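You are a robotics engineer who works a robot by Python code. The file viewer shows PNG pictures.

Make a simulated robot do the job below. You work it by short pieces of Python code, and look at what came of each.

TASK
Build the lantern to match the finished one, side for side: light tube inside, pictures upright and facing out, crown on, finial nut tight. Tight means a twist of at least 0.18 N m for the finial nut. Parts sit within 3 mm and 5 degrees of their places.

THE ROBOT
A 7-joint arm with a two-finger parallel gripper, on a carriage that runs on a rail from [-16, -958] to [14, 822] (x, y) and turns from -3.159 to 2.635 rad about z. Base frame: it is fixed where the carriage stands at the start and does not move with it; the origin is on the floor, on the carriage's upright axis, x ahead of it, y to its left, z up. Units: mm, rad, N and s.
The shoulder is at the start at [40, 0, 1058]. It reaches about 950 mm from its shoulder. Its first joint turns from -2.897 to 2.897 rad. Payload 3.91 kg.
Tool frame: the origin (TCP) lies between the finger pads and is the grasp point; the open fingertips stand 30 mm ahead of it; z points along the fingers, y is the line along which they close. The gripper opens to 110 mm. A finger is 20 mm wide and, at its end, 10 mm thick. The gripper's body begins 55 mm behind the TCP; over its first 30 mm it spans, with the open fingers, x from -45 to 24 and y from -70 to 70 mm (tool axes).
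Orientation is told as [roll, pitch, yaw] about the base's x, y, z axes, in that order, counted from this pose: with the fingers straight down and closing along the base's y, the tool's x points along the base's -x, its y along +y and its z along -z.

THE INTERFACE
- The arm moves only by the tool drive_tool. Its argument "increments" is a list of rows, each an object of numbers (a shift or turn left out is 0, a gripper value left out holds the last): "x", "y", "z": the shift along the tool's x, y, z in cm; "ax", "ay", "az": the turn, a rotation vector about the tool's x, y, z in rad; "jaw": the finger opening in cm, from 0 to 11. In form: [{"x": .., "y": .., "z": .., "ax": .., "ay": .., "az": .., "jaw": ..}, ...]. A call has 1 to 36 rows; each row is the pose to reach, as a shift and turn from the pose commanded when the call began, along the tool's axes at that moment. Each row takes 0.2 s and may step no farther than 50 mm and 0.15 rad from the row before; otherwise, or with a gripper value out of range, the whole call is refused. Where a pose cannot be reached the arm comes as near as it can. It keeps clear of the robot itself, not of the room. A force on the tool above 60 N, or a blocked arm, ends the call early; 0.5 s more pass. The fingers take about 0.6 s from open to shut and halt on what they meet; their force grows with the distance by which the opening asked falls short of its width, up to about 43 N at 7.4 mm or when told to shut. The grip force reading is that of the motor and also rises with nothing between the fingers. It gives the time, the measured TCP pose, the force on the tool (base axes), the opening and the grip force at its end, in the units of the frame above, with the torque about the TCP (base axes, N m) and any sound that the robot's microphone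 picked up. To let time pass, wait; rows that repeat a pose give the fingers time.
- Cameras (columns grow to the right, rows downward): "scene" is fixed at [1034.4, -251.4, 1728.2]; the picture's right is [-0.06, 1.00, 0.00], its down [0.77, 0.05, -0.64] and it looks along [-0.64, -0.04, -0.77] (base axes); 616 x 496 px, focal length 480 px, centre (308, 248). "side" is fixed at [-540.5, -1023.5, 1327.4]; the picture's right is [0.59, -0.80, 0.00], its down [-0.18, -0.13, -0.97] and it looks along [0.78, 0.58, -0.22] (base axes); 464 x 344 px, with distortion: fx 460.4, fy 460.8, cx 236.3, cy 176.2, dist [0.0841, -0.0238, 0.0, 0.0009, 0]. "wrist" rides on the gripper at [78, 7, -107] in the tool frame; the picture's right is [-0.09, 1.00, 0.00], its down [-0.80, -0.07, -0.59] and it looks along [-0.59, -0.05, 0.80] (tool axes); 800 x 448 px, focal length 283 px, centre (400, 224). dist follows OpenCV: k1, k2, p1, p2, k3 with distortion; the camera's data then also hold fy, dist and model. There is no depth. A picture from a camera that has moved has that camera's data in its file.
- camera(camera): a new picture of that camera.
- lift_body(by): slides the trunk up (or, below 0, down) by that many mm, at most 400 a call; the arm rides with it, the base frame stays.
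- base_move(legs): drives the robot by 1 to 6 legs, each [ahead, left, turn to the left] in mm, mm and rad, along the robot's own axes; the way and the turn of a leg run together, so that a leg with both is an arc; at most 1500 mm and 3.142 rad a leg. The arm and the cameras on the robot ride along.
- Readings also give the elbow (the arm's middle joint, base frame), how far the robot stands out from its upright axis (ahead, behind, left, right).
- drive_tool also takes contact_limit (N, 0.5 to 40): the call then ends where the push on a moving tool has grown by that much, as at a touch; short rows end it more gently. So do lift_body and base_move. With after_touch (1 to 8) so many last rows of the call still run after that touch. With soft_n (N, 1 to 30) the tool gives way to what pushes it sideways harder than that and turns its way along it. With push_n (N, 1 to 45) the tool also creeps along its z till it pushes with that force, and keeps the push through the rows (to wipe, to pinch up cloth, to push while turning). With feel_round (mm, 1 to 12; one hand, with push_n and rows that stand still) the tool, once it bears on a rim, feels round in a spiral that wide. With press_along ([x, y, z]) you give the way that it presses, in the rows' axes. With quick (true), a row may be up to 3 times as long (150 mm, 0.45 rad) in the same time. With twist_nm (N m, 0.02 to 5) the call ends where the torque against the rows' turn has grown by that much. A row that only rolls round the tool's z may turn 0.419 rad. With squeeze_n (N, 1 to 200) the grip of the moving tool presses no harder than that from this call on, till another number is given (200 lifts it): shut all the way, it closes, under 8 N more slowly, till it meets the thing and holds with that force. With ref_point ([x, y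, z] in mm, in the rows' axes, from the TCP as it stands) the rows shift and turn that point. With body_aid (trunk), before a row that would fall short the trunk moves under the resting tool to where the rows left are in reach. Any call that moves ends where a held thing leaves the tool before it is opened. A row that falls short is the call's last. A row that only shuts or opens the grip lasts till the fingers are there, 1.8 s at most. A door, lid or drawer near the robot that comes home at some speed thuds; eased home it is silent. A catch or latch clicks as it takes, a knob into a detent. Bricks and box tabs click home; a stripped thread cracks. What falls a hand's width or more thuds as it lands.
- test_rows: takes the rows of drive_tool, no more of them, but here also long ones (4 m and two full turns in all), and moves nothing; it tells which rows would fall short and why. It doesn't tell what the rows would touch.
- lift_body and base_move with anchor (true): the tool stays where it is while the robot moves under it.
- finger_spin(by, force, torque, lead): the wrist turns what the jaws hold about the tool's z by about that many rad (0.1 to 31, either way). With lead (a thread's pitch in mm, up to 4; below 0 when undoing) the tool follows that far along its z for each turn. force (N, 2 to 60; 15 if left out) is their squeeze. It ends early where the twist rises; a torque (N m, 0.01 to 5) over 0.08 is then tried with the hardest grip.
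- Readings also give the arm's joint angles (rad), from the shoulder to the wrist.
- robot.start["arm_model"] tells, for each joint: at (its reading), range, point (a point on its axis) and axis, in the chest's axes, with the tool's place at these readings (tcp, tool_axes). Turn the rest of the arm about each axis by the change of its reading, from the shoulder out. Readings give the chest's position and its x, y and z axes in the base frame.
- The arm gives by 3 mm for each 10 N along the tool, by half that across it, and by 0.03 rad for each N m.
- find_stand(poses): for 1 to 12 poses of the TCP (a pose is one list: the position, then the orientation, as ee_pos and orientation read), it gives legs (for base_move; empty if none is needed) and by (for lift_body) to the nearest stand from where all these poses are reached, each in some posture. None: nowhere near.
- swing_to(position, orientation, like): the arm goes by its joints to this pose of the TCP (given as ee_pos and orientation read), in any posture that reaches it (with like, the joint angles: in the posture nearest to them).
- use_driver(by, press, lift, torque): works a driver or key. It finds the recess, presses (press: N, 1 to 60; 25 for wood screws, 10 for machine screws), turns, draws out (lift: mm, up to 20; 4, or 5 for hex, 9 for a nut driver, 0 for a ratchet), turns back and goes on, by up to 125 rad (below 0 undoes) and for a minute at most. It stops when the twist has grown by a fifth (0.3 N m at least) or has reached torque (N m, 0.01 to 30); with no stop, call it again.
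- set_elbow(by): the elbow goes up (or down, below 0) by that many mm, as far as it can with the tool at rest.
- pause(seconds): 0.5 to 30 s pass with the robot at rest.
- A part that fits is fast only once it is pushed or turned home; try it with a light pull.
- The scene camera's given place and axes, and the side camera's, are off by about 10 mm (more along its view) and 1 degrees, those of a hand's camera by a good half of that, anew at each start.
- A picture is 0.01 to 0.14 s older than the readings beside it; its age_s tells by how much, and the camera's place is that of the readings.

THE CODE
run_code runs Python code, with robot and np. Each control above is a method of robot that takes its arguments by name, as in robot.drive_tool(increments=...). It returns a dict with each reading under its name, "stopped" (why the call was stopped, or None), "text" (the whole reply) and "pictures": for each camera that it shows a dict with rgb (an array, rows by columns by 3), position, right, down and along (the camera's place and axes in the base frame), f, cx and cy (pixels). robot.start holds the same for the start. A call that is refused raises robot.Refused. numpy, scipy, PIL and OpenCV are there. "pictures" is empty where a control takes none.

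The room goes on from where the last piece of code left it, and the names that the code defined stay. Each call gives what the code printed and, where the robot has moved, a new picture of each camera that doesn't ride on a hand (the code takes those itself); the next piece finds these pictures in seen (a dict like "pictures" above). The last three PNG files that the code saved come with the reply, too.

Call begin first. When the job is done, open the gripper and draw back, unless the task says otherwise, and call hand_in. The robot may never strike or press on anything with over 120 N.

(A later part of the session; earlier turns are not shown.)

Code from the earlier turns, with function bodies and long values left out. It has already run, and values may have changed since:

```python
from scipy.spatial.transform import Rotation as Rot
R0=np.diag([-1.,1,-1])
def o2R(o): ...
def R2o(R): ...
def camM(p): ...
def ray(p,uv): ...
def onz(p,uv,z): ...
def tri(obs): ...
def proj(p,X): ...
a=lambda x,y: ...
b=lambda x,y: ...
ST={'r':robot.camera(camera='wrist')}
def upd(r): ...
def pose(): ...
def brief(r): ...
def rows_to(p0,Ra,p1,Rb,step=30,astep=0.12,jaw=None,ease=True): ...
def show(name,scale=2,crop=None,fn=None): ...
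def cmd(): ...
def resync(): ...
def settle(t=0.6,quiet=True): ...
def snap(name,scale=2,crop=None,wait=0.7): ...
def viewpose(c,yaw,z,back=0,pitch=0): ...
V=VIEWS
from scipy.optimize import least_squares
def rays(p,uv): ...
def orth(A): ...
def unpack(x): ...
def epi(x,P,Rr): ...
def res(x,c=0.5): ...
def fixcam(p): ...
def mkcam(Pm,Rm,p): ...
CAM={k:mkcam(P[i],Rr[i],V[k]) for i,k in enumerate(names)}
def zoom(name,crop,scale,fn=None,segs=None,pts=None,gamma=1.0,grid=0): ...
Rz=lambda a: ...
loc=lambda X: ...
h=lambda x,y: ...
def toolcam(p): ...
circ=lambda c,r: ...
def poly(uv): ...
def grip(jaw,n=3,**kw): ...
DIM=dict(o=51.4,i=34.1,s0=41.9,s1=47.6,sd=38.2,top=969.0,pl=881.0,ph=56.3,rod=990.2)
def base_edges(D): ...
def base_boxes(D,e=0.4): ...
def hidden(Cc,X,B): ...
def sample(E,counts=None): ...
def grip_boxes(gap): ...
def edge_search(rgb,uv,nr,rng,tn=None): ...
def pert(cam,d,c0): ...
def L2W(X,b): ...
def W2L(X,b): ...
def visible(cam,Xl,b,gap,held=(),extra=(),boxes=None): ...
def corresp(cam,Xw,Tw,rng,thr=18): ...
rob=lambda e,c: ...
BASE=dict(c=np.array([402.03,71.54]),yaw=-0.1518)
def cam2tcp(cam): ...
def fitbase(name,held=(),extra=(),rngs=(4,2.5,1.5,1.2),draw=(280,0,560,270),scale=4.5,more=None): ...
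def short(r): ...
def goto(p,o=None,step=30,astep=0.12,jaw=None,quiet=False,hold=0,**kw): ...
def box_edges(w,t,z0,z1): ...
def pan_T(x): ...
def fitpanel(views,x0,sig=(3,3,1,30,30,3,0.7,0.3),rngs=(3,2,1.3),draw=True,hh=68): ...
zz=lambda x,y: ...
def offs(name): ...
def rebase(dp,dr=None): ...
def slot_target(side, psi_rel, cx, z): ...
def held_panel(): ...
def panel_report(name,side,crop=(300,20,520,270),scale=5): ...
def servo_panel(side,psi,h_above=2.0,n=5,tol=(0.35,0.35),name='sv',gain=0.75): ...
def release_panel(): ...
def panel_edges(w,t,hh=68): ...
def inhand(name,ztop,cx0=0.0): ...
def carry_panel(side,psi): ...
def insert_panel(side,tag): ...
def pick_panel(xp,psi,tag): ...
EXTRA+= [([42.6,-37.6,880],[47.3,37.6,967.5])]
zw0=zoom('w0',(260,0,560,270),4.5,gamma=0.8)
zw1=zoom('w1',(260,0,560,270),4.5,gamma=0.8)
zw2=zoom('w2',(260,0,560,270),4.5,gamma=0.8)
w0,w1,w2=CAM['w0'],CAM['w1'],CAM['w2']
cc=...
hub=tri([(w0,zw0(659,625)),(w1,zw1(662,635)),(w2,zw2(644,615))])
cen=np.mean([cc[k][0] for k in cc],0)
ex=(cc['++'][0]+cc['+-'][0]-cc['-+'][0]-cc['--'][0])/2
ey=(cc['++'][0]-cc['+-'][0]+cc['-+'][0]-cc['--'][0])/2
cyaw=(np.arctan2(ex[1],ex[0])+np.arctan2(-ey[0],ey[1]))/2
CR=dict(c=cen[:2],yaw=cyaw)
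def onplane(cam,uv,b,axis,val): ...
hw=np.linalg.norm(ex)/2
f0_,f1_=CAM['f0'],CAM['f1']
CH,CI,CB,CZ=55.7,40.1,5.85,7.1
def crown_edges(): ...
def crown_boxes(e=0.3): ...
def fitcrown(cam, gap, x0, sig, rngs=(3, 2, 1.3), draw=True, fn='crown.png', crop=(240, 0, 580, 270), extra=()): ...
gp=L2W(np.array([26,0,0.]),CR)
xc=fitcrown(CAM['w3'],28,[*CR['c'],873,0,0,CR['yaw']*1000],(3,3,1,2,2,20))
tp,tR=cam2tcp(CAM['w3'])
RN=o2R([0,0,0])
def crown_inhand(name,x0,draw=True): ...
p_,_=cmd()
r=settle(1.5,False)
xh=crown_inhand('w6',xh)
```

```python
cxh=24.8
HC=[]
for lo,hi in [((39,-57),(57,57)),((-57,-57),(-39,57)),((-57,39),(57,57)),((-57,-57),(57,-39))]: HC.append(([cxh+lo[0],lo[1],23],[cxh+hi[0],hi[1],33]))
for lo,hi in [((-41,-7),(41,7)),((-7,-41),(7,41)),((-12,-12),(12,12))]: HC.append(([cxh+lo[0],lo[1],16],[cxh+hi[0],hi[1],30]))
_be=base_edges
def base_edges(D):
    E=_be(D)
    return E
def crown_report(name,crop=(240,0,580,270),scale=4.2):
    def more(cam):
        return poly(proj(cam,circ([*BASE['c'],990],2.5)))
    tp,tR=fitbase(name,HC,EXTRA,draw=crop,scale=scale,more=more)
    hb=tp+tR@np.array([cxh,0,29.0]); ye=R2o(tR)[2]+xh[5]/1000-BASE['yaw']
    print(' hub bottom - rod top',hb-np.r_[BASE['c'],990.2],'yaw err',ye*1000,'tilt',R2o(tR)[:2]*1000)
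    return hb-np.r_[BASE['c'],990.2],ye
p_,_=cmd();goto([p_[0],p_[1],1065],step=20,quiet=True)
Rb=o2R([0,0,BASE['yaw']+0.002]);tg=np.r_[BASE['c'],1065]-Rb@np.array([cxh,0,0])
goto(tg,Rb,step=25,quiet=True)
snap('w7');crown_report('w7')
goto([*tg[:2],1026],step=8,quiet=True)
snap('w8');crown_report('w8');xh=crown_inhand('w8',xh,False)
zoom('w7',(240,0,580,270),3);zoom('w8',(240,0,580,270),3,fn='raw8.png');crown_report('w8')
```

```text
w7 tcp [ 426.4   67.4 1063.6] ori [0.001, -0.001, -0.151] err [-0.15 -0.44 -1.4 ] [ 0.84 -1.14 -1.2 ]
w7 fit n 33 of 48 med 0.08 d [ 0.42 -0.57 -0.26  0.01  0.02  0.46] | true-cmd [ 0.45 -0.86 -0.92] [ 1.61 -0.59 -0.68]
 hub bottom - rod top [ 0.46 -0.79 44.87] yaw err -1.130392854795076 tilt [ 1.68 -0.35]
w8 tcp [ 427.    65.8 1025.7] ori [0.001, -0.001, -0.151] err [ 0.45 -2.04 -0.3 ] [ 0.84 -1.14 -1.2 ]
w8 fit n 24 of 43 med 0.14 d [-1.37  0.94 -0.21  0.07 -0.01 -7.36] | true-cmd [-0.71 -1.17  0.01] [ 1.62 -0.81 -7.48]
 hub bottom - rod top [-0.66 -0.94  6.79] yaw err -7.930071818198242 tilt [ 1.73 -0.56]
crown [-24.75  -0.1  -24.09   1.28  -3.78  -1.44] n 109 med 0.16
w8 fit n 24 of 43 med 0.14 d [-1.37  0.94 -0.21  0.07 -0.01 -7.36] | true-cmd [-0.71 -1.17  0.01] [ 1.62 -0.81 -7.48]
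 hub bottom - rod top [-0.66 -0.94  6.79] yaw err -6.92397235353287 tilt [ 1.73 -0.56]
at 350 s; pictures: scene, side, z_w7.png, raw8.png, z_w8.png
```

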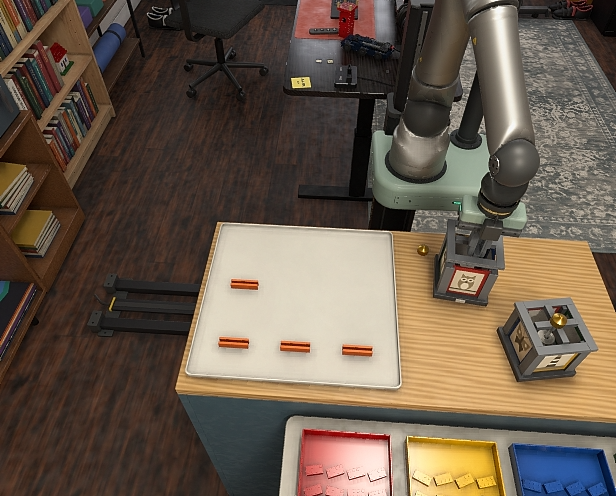

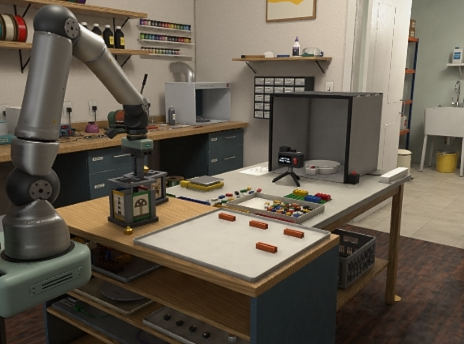

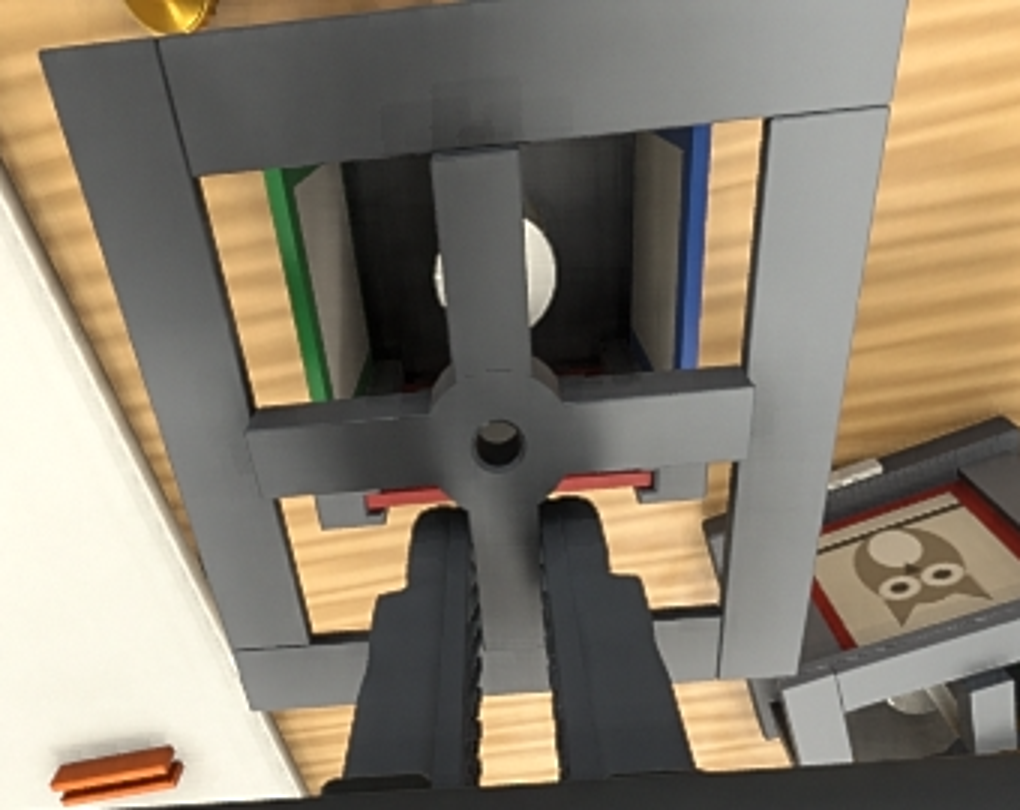

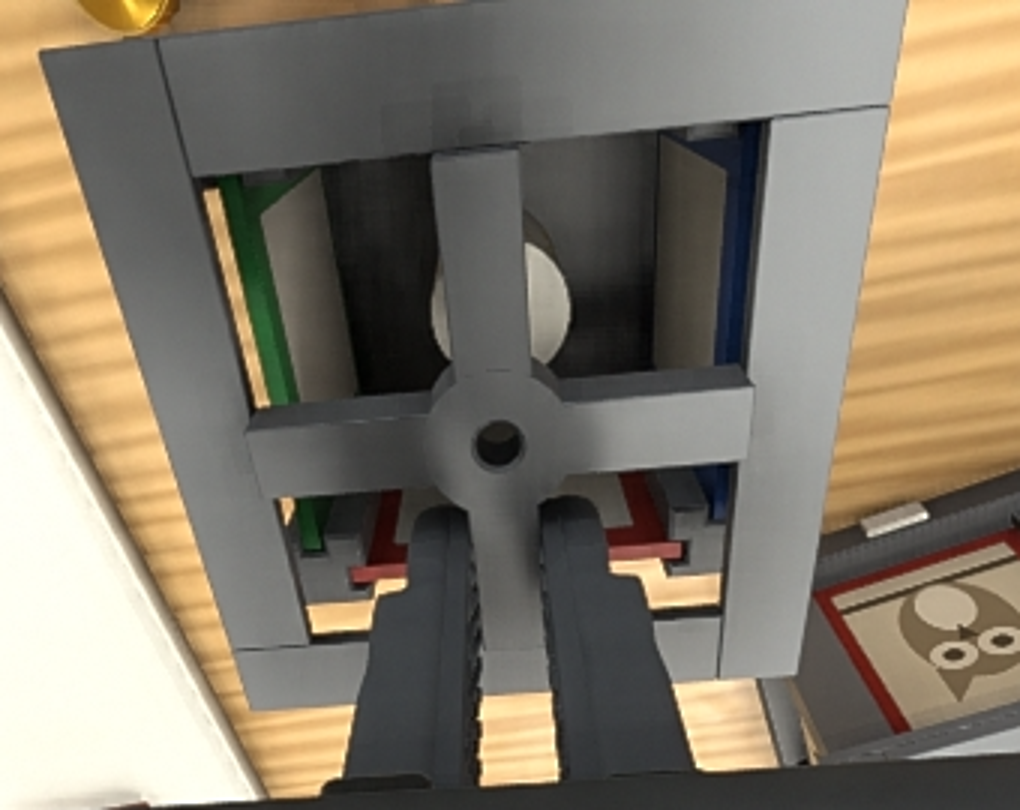

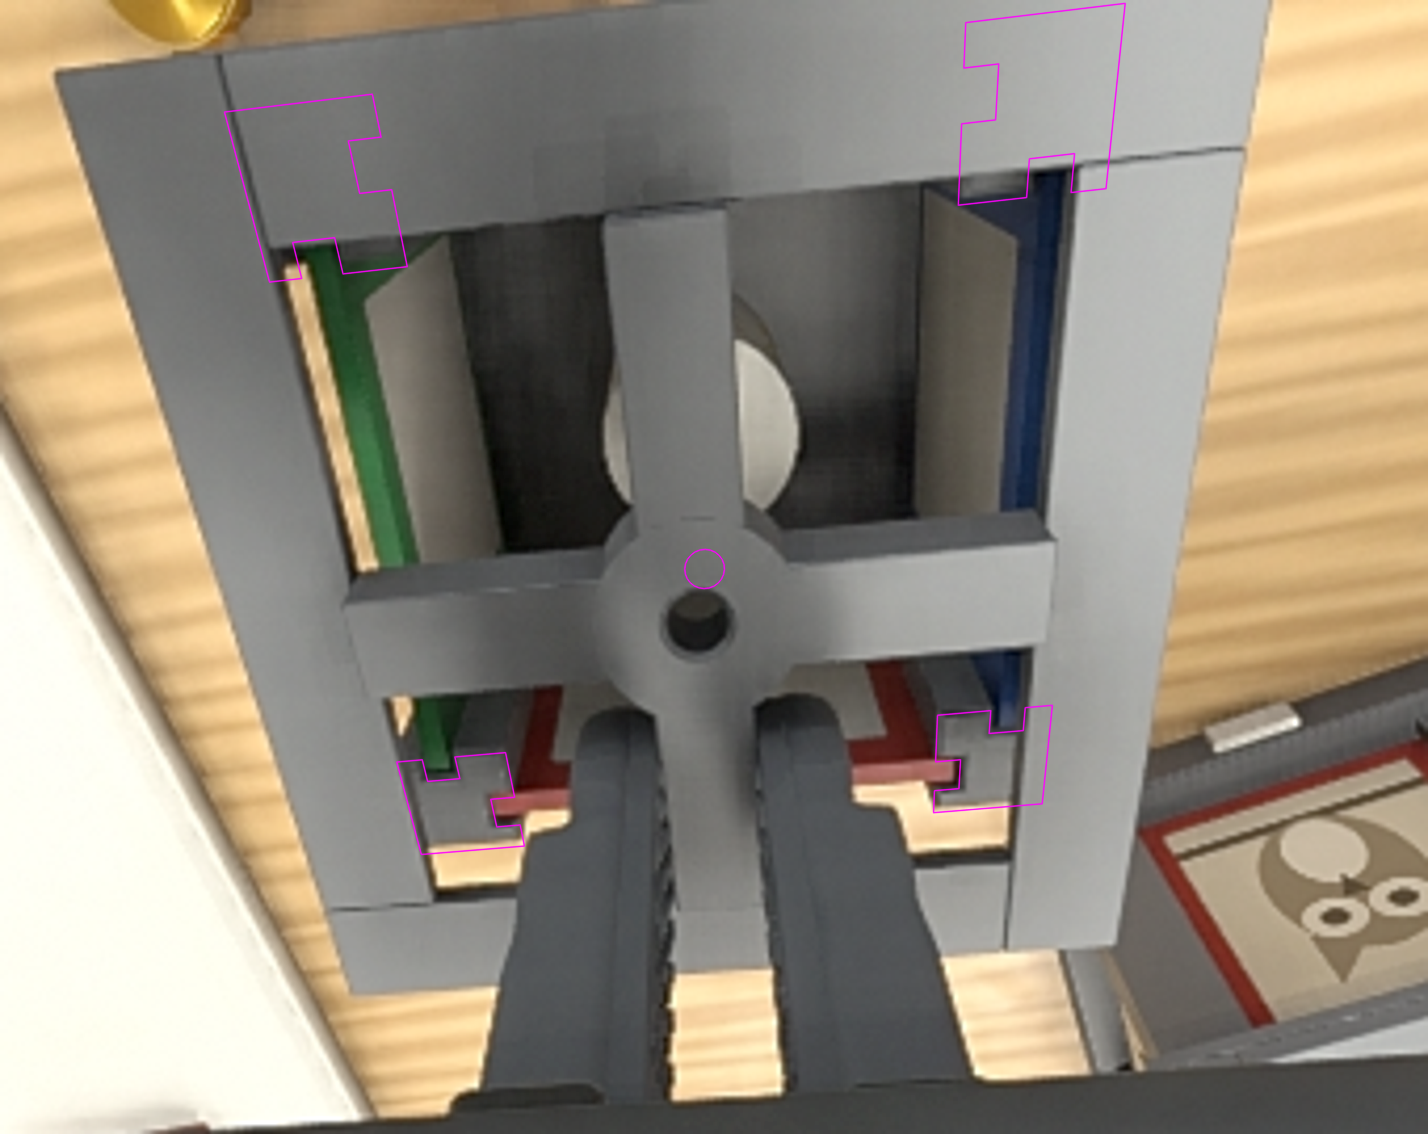

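```python
PP=[([445.92,64.44,968.2],0),([408.65,116.51,968.1],np.pi/2),([357.31,77.99,968.2],np.pi),([394.68,26.96,968.2],-np.pi/2)]
PE=[]
for c_,sd in PP:
    l=W2L(np.array(c_),BASE)
    for sx in(2,-2):
        PE.append((tuple(l+Rz(sd)@np.array([sx,-37.4,0])),tuple(l+Rz(sd)@np.array([sx,37.4,0])),'top'))
def base_edges(D): return _be(D)+PE
PRI=np.array([3,3,.7,1.5,1.5,10])
def fitbase(name,held=(),extra=(),rngs=(4,2.5,1.5,1.2),draw=(280,0,560,270),scale=4.5,more=None,thr=12):
    p=V[name];cam0=fixcam(p);d=np.zeros(6);c0=p['tcp'][0]
    E=base_edges(DIM);Xl,Tl,KK,_=sample(E);Xw=L2W(Xl,BASE);Tw=Tl@Rz(BASE['yaw']).T
    w=np.where(KK=='plate',0.3,1.0)
    for rng in rngs:
        cam=pert(cam0,d,c0);ok=visible(cam,Xl,BASE,p['gap'],held,extra);nv=ok.sum()
        q,nr,g=corresp(cam,Xw,Tw,rng,thr);ok&=g
        f=lambda d:((proj(pert(cam0,d,c0),Xw[ok])-q[ok])*nr[ok]).sum(1)
        o=least_squares(lambda d:np.r_[rob(f(d),0.25*rng+0.1)*0.7*w[ok],d/PRI],d);d=o.x
    cam=pert(cam0,d,c0);CAM[name]=cam;tp,tR=cam2tcp(cam)
    print(name,'fit n',ok.sum(),'of',nv,'med',np.median(abs(f(d))).round(2),'d',d,'| true-cmd',tp-ST['cp'],Rot.from_matrix(tR@ST['cR'].T).as_rotvec()*1000)
    if draw:
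        segs=[tuple(proj(cam,L2W(np.array([a_,b_],float),BASE))) for a_,b_,k in E if k=='top']
        if more is not None: segs+=more(cam)
        zoom(name,draw,scale,segs=segs,gamma=0.8)
    return tp,tR
PRI=np.array([1.2,1.2,.7,1.5,1.5,3])
def crown_report(name,crop=(290,20,520,230),scale=6):
    def more(cam):
        return poly(proj(cam,circ([*BASE['c'],990],2.5)))
    tp,tR=fitbase(name,HC,EXTRA,draw=crop,scale=scale,more=more,rngs=(2.2,1.6,1.2))
    hb=tp+tR@np.array([cxh,0,29.0]); ye=R2o(tR)[2]+xh[5]/1000-BASE['yaw']
    print(' hub bottom - rod top',hb-np.r_[BASE['c'],990.2],'yaw err',ye*1000,'tilt',R2o(tR)[:2]*1000)
    return hb-np.r_[BASE['c'],990.2],ye
crown_report('w7');crown_report('w8')
```

```text
w7 fit n 164 of 180 med 0.15 d [ 0.22 -0.39  0.03 -0.14  0.07 -0.22] | true-cmd [ 0.24 -0.68 38.37] [ 1.46 -0.54 -1.37]
 hub bottom - rod top [ 0.26 -0.6  45.16] yaw err -0.8072516274735819 tilt [ 1.53 -0.32]
w8 fit n 92 of 123 med 0.17 d [-0.24  0.69 -1.18  0.06 -0.23 -0.72] | true-cmd [ 0.42 -1.43 -0.96] [ 1.62 -1.03 -0.84]
 hub bottom - rod top [ 0.45 -1.36  5.82] yaw err -0.2798163370793805 tilt [ 1.76 -0.77]
at 350 s; pictures: z_w7.png, z_w8.png
```

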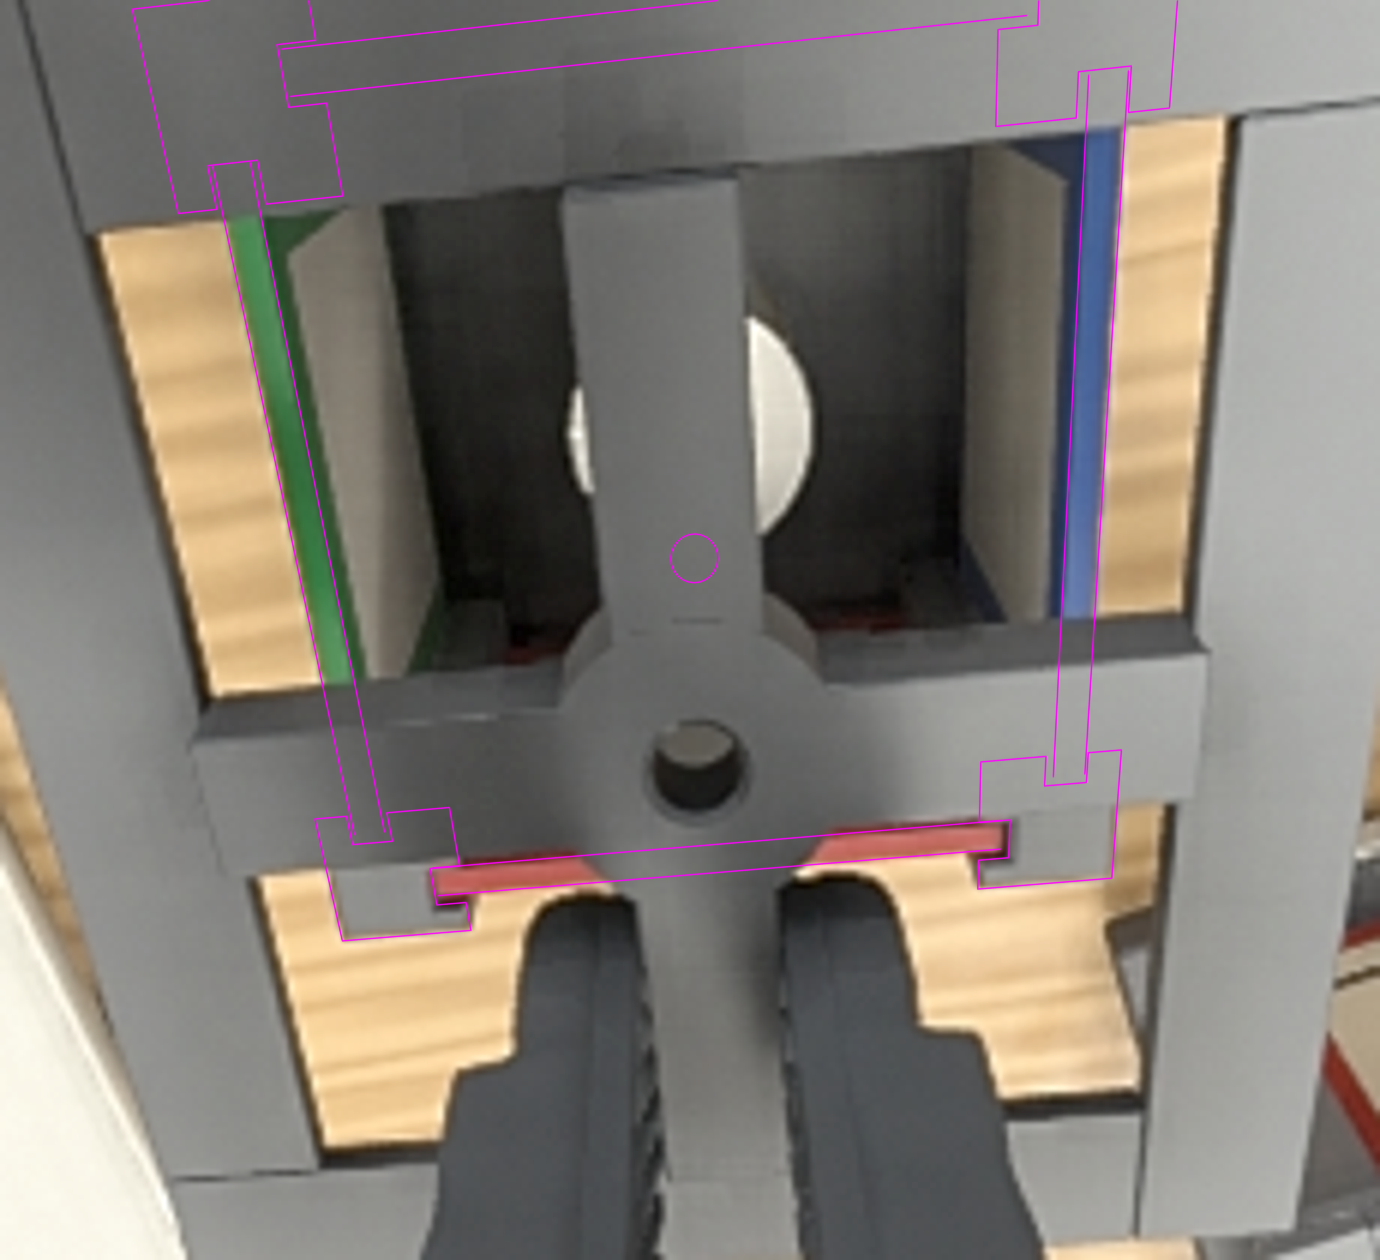

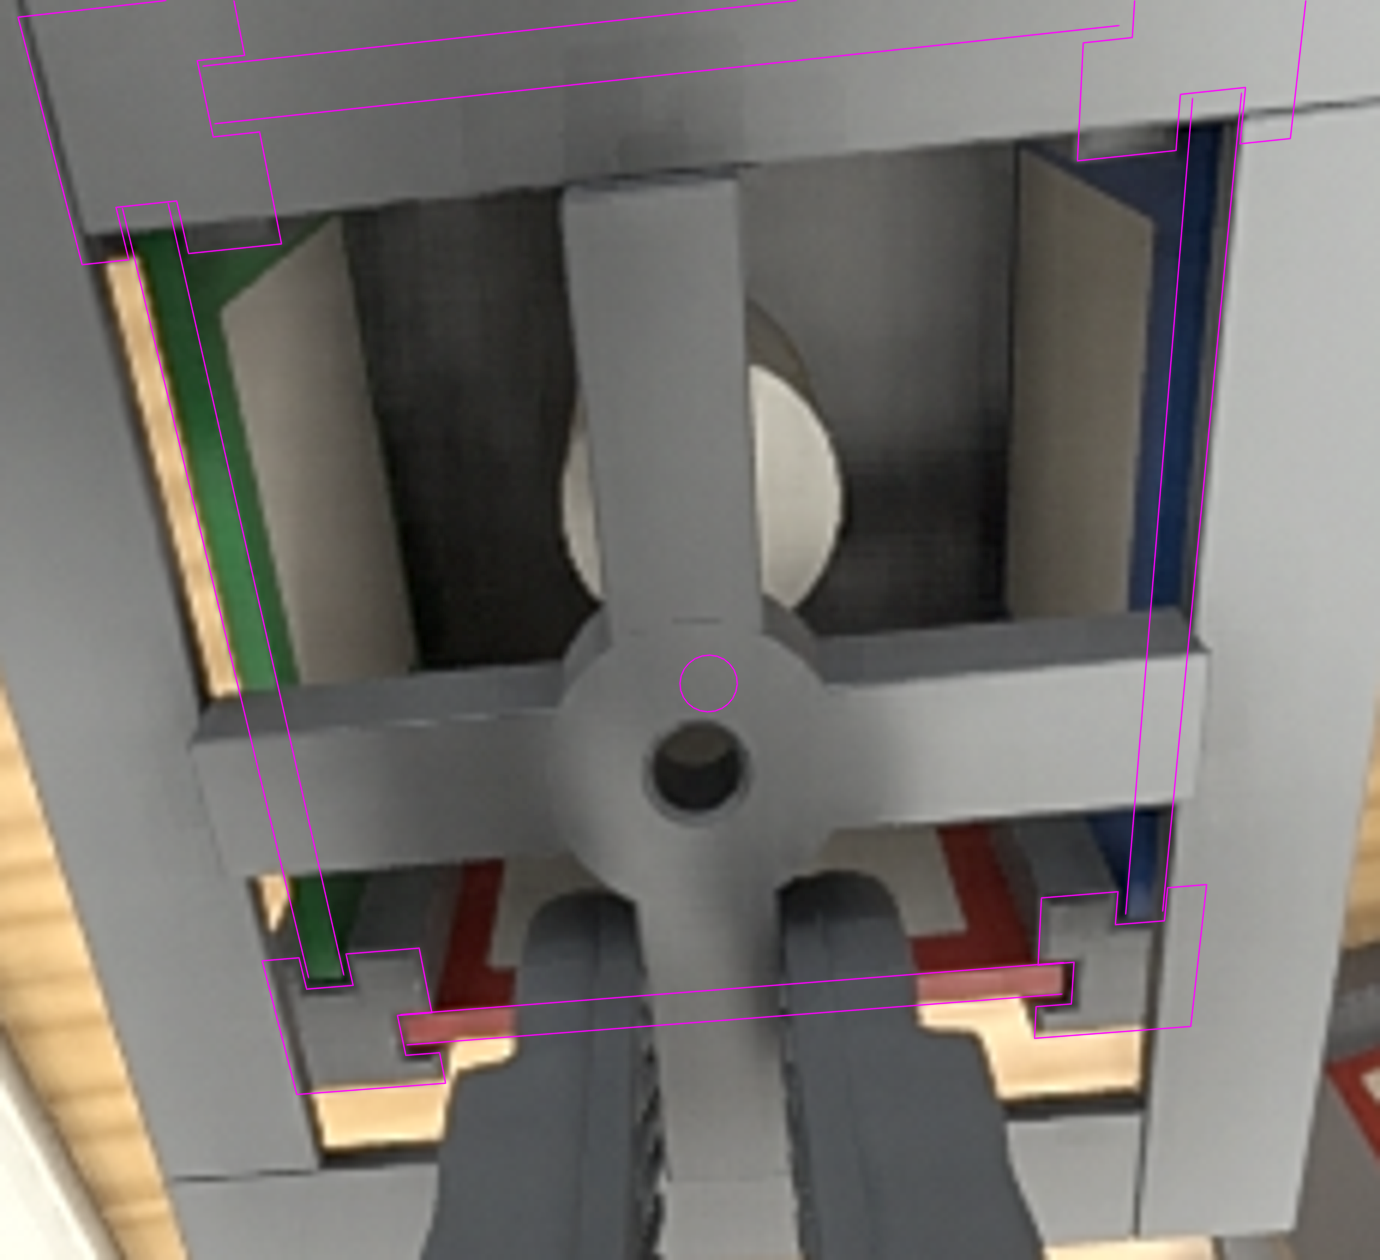

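```python
e=np.array([0.45,-1.36,5.8])
for i in range(4):
    p_,_=cmd();goto(p_-np.r_[e[:2]*0.65,e[2]-2.5 if abs(e[2]-2.5)>1 else 0],step=2,quiet=True,hold=1)
    snap('w9');e,ye=crown_report('w9')
    if np.hypot(*e[:2])<0.65: break
if np.hypot(*e[:2])<0.9:
    p_,_=cmd();r=goto(p_-[0,0,15],step=1,contact_limit=5)
    r=settle(0.6,False);short(r)
    snap('w10',wait=0);crown_report('w10');xh=crown_inhand('w10',xh,False)
```

```text
w9 tcp [ 426.9   67.6 1022.8] ori [0.001, -0.001, -0.151] err [ 0.64 -1.12  0.1 ] [ 0.84 -1.14 -1.2 ]
w9 fit n 73 of 120 med 0.19 d [ 0.31 -0.1  -0.48  0.02 -0.19 -0.84] | true-cmd [-0.25 -0.45 -0.74] [ 1.94  0.21 -2.19]
 hub bottom - rod top [-0.54  0.55  2.77] yaw err -1.6327853211230148 tilt [1.89 0.5 ]
w9 tcp [ 426.9   67.6 1022.8] ori [0.001, -0.001, -0.151] err [ 0.29 -0.77  0.1 ] [ 0.84 -1.14 -1.2 ]
w9 fit n 75 of 120 med 0.18 d [ 0.33 -0.08 -0.44 -0.06 -0.22 -0.46] | true-cmd [-0.57 -0.07 -0.7 ] [ 1.86  0.12 -1.8 ]
 hub bottom - rod top [-0.51  0.56  2.81] yaw err -1.2403591765959565 tilt [1.82 0.4 ]
w9 tcp [ 426.3   69.6 1021.4] ori [0.001, -0.001, -0.151] err [-0.64  1.59 -1.3 ] [ 0.84 -1.14 -1.2 ]
w9 fit n 55 of 121 med 0.23 d [-0.01 -0.65  0.79 -0.2  -0.02 -0.52] | true-cmd [-1.15  0.19  0.57] [ 2.71 -0.56 -2.01]
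 hub bottom - rod top [-0.74  0.48  4.06] yaw err -1.4521303273375696 tilt [ 2.76 -0.15]
w9 tcp [ 427.6   66.5 1020.7] ori [0.001, -0.001, -0.151] err [ 0.18 -1.19 -0.44] [ 0.84 -1.14 -1.2 ]
w9 fit n 46 of 84 med 0.09 d [-0.5  -0.15 -0.35 -0.07  0.13 -0.37] | true-cmd [-0.8  -0.76 -0.16] [ 1.41 -0.54 -2.01]
 hub bottom - rod top [ 0.09 -0.82  1.77] yaw err -1.4544237580297603 tilt [ 1.48 -0.33]
t 359.3 pos [426.7, 68.1, 1004.5] ori [0.001, -0.001, -0.151] F [0.1, 0.3, -0.7] T [-0.06, -0.01, 0.01] gap 10.9 gf 43.6 stop None
t 359.9 pos [426.8, 68.1, 1004.5] ori [0.001, -0.001, -0.151] F [0.7, 0.2, 0.8] T [0.02, -0.01, -0.01] gap 10.9 gf 42.9 stop None
mean force: [-0.09, 0.36, -0.41]
w10 tcp [ 426.8   68.1 1004.5] ori [0.001, -0.001, -0.151] err [-0.62  0.41 -1.64] [ 0.84 -1.14 -1.2 ]
w10 fit n 18 of 44 med 0.05 d [-0.42 -0.55  0.08 -0.05  0.09 -0.9 ] | true-cmd [-1.93  0.4  -0.78] [ 2.13  0.42 -1.74]
 hub bottom - rod top [ -1.06   0.36 -13.82] yaw err -1.1758571767833126 tilt [2.04 0.73]
crown [-24.77  -0.11 -24.1    1.82  -3.22  -1.29] n 111 med 0.14
at 360 s; pictures: scene, side, z_w9.png, w10.png, z_w10.png
```

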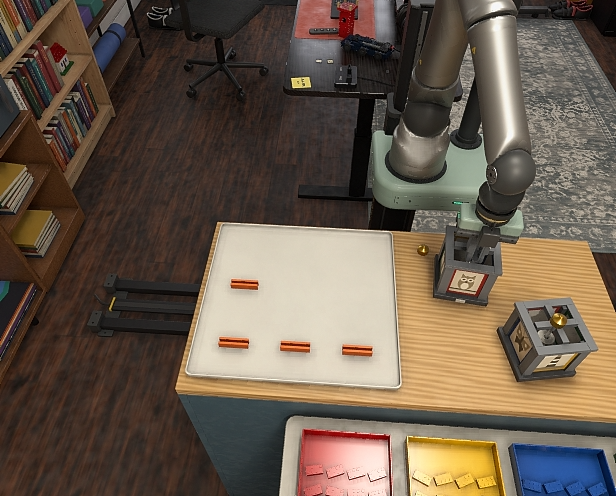

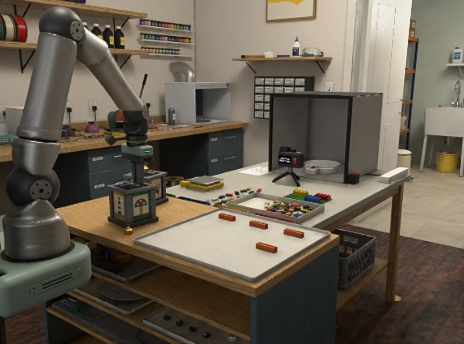

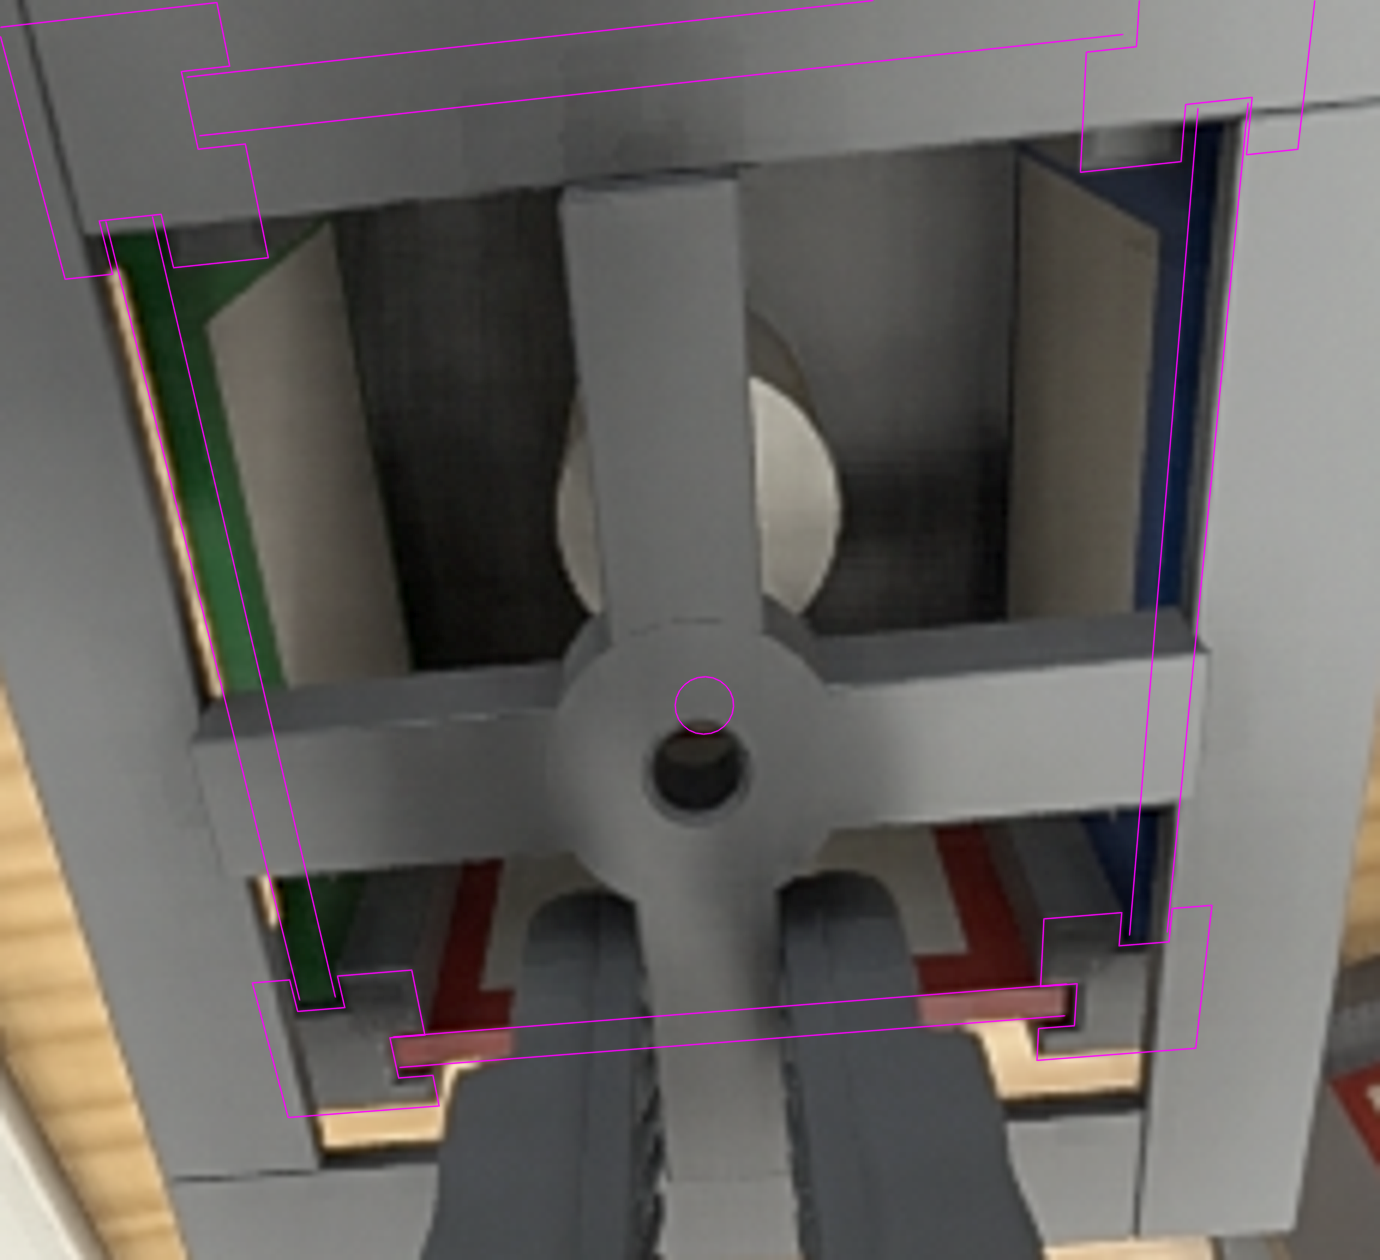

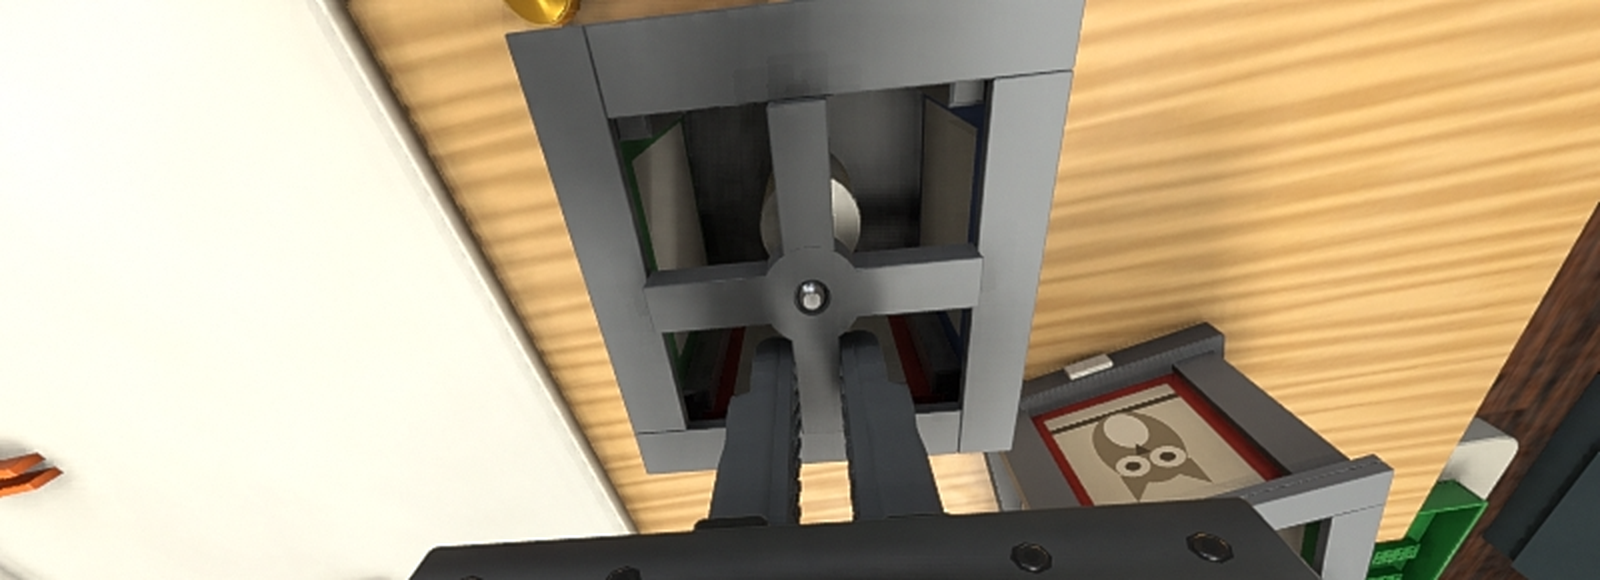

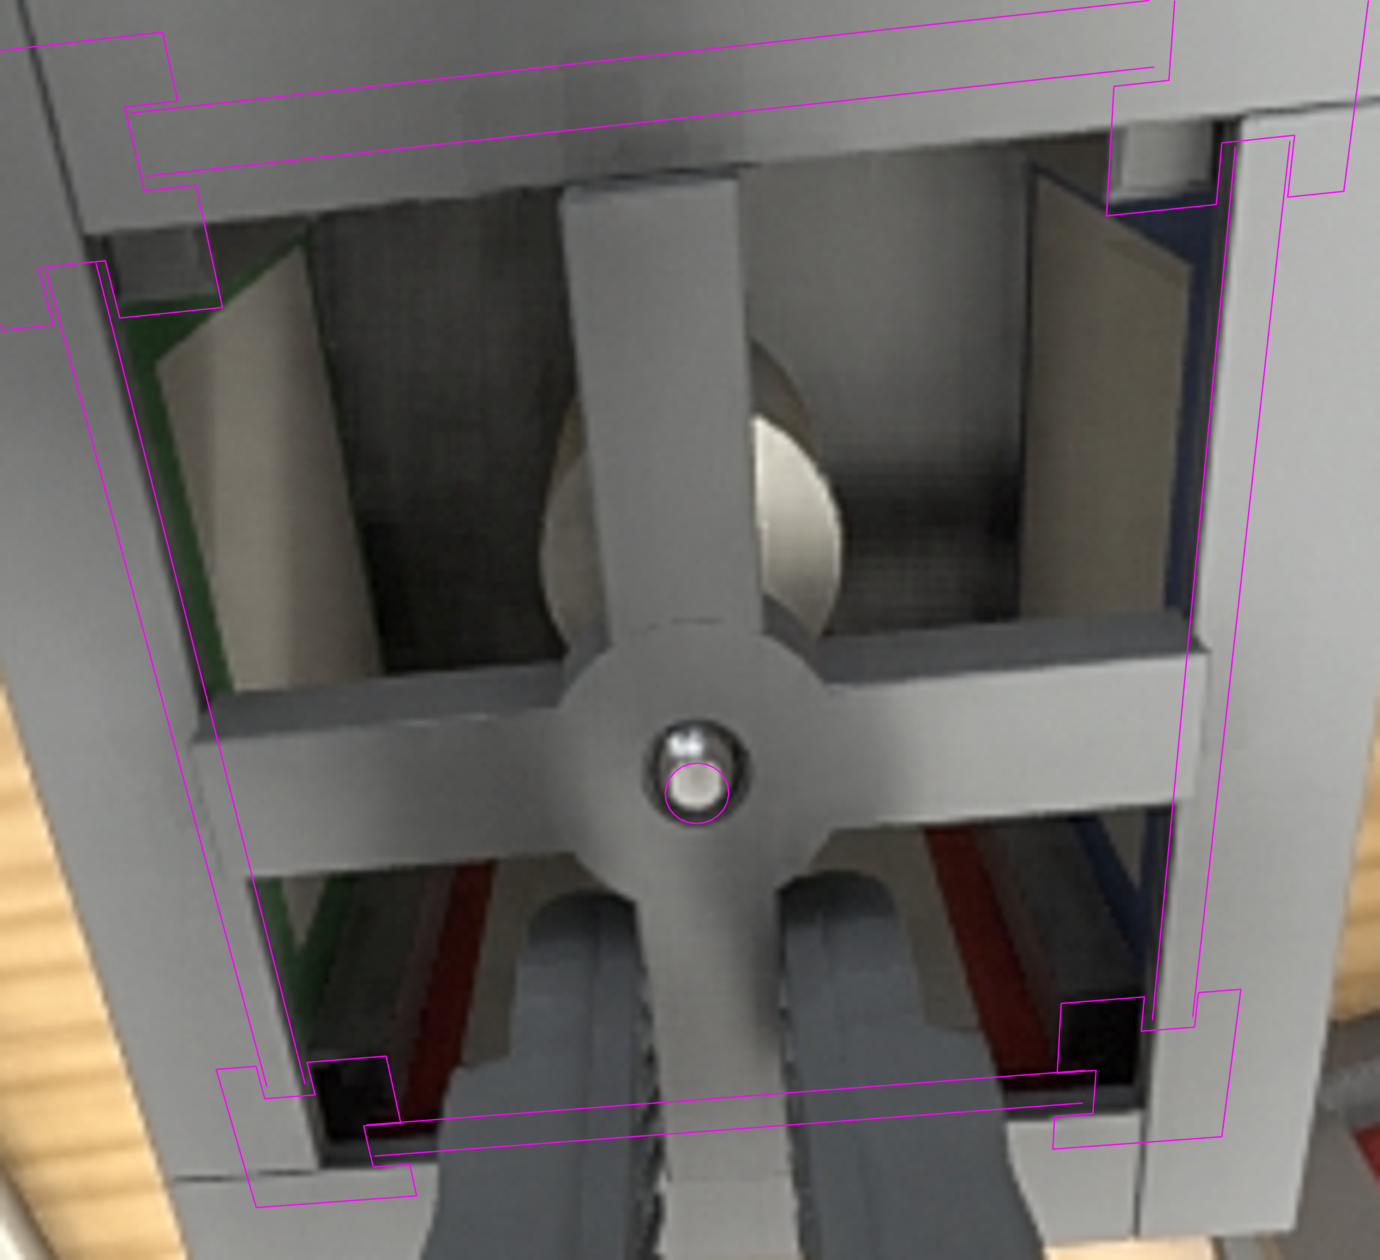

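```python
p_,_=cmd();r=goto([p_[0],p_[1],993],step=0.8,contact_limit=6)
r=settle(0.6,False);short(r)
snap('w11',wait=0);crown_report('w11');xh=crown_inhand('w11',xh,False)
```

```text
t 363.3 pos [427.1, 66.8, 998.3] ori [-0.001, 0.001, -0.151] F [-0.6, 0.1, 0.5] T [-0.04, 0.07, -0.01] gap 10.9 gf 43.3 stop stopped in row 14: the force on the tool changed by as much as was asked; the commanded pose now lies on the row's line, as far along as the tool got
stopped in row 14: the force on the tool changed by as much as was asked; the commanded pose now lies on the row's line, as far along as the tool got
t 363.9 pos [427.1, 66.8, 998.3] ori [0.001, 0.001, -0.151] F [0.5, 0.7, 0.9] T [0.0, 0.06, -0.02] gap 10.9 gf 42.8 stop None
mean force: [-0.18, -0.08, 0.01]
w11 tcp [427.1  66.8 998.3] ori [0.001, 0.001, -0.151] err [-0.32 -0.89  0.  ] [ 1.14  0.84 -1.2 ]
w11 fit n 13 of 41 med 0.07 d [-0.22  0.41  0.21 -0.02  0.08 -0.  ] | true-cmd [-0.68 -0.52  0.15] [ 0.97  1.47 -1.04]
 hub bottom - rod top [  0.15  -0.61 -20.71] yaw err -0.33289501764288687 tilt [0.74 1.59]
crown [-24.77  -0.05 -24.05  -0.91  -2.44  -1.45] n 108 med 0.13
at 364 s; pictures: scene, side, w11.png, z_w11.png
```

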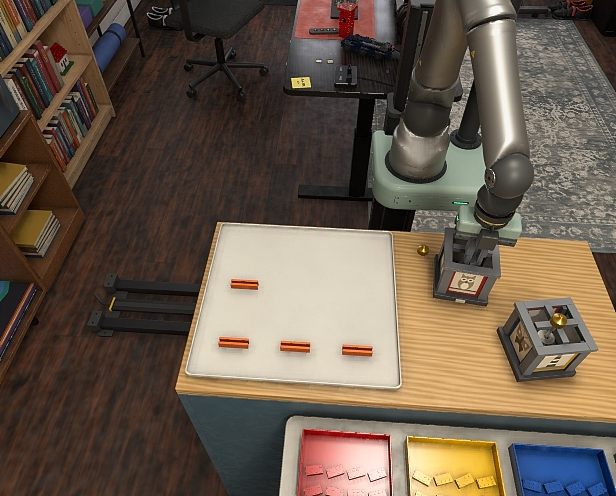

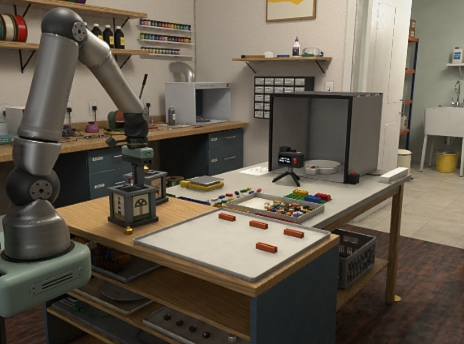

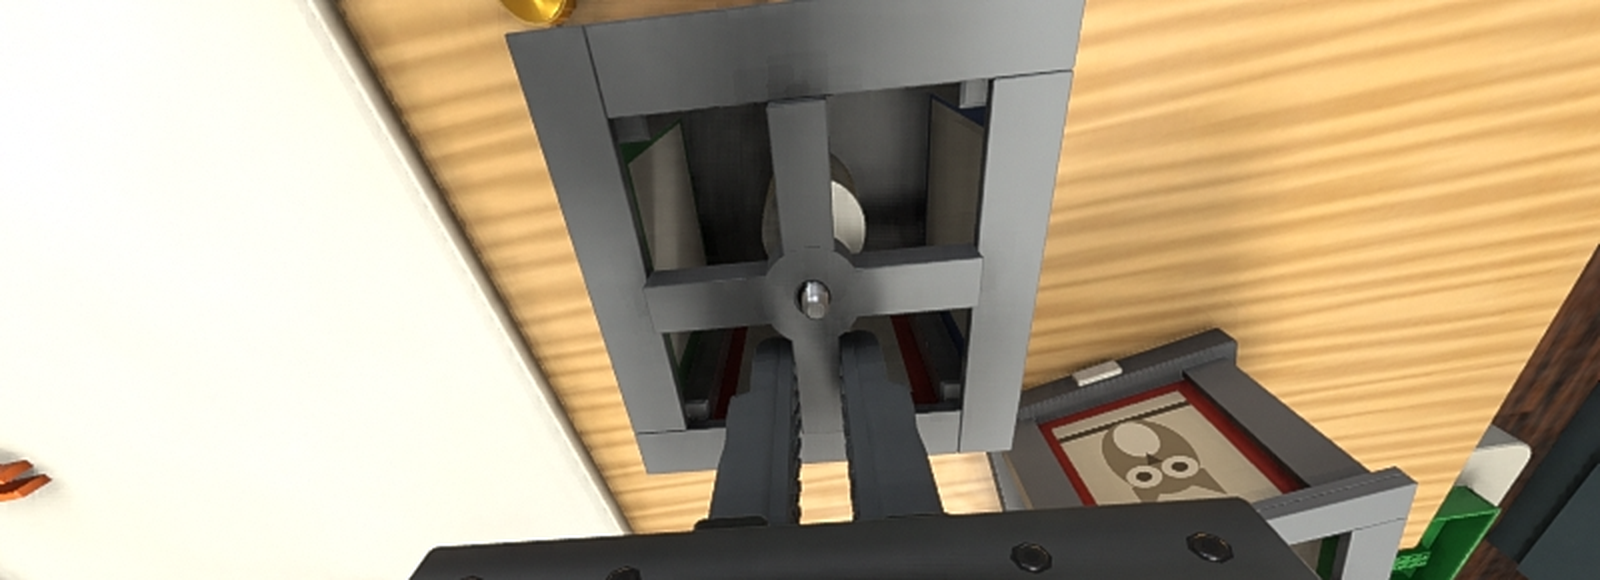

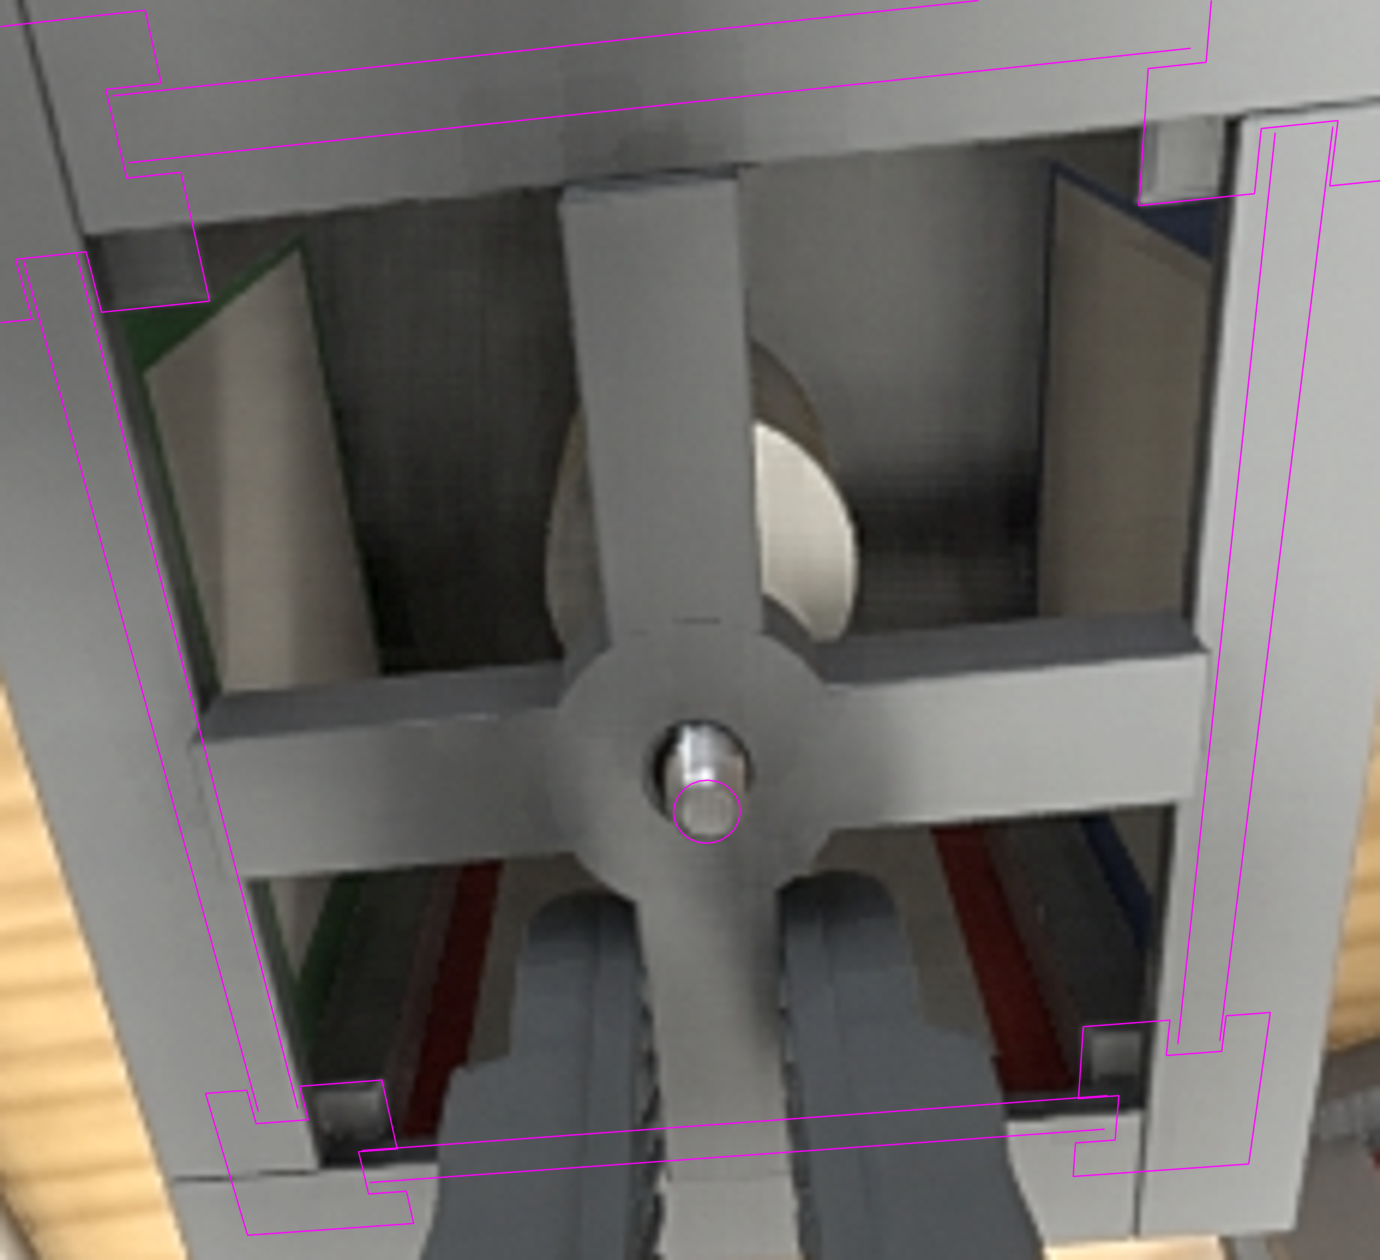

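```python
grip(24)
p_,_=cmd();goto([p_[0],p_[1],1025],step=6,quiet=True);goto([*BASE['c'],1055],jaw=110,quiet=True,step=15)
CAM['n0']=fixcam(snap('n0'))
xcr=fitcrown(CAM['n0'],110,[*BASE['c'],974,0,0,BASE['yaw']*1000],(3,3,3,20,20,20),fn='cr1.png')
xm=fitcrown(CAM['f0'],110,[574.3,195.5,974,0,0,153],(3,3,3,20,20,20),draw=False,extra=[([-15,-15,0],[15,15,30])])
goto([330,-10,1045],[0,0,BASE['yaw']+np.pi/2],quiet=True);CAM['n1']=fixcam(snap('n1'))
goto([315,-55,1000],Rz(BASE['yaw']+np.pi/2)@Rot.from_euler('y',-0.45).as_matrix()@R0,quiet=True,step=15);CAM['n2']=fixcam(snap('n2'))
```

```text
t 364.8 pos [427.0, 66.8, 998.3] ori [0.001, 0.001, -0.151] F [0.4, 0.3, -0.8] T [-0.01, 0.01, 0.0] gap 23.6 gf 0.0 stop None
n0 tcp [ 402.7   71.7 1056.1] ori [0.001, -0.001, -0.151] err [0.67 0.16 1.1 ] [ 0.84 -1.14 -1.2 ]
crown [ 401.94   70.74  974.39    0.05    1.74 -151.59] n 164 med 0.12
crown [573.54 196.13 974.76   0.87   4.55 151.04] n 151 med 0.11
n1 tcp [ 330.    -9.3 1044.9] ori [-0.001, 0.0, 1.415] err [ 0.   0.7 -0.1] [-0.15 -0.99 -4.  ]
n2 tcp [314.9 -56.6 999.3] ori [0.003, -0.445, 1.417] err [-0.1 -1.6 -0.7] [-4.53  3.43 -0.7 ]
at 375 s; pictures: scene, side, cr1.png, n1.png, n2.png
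```

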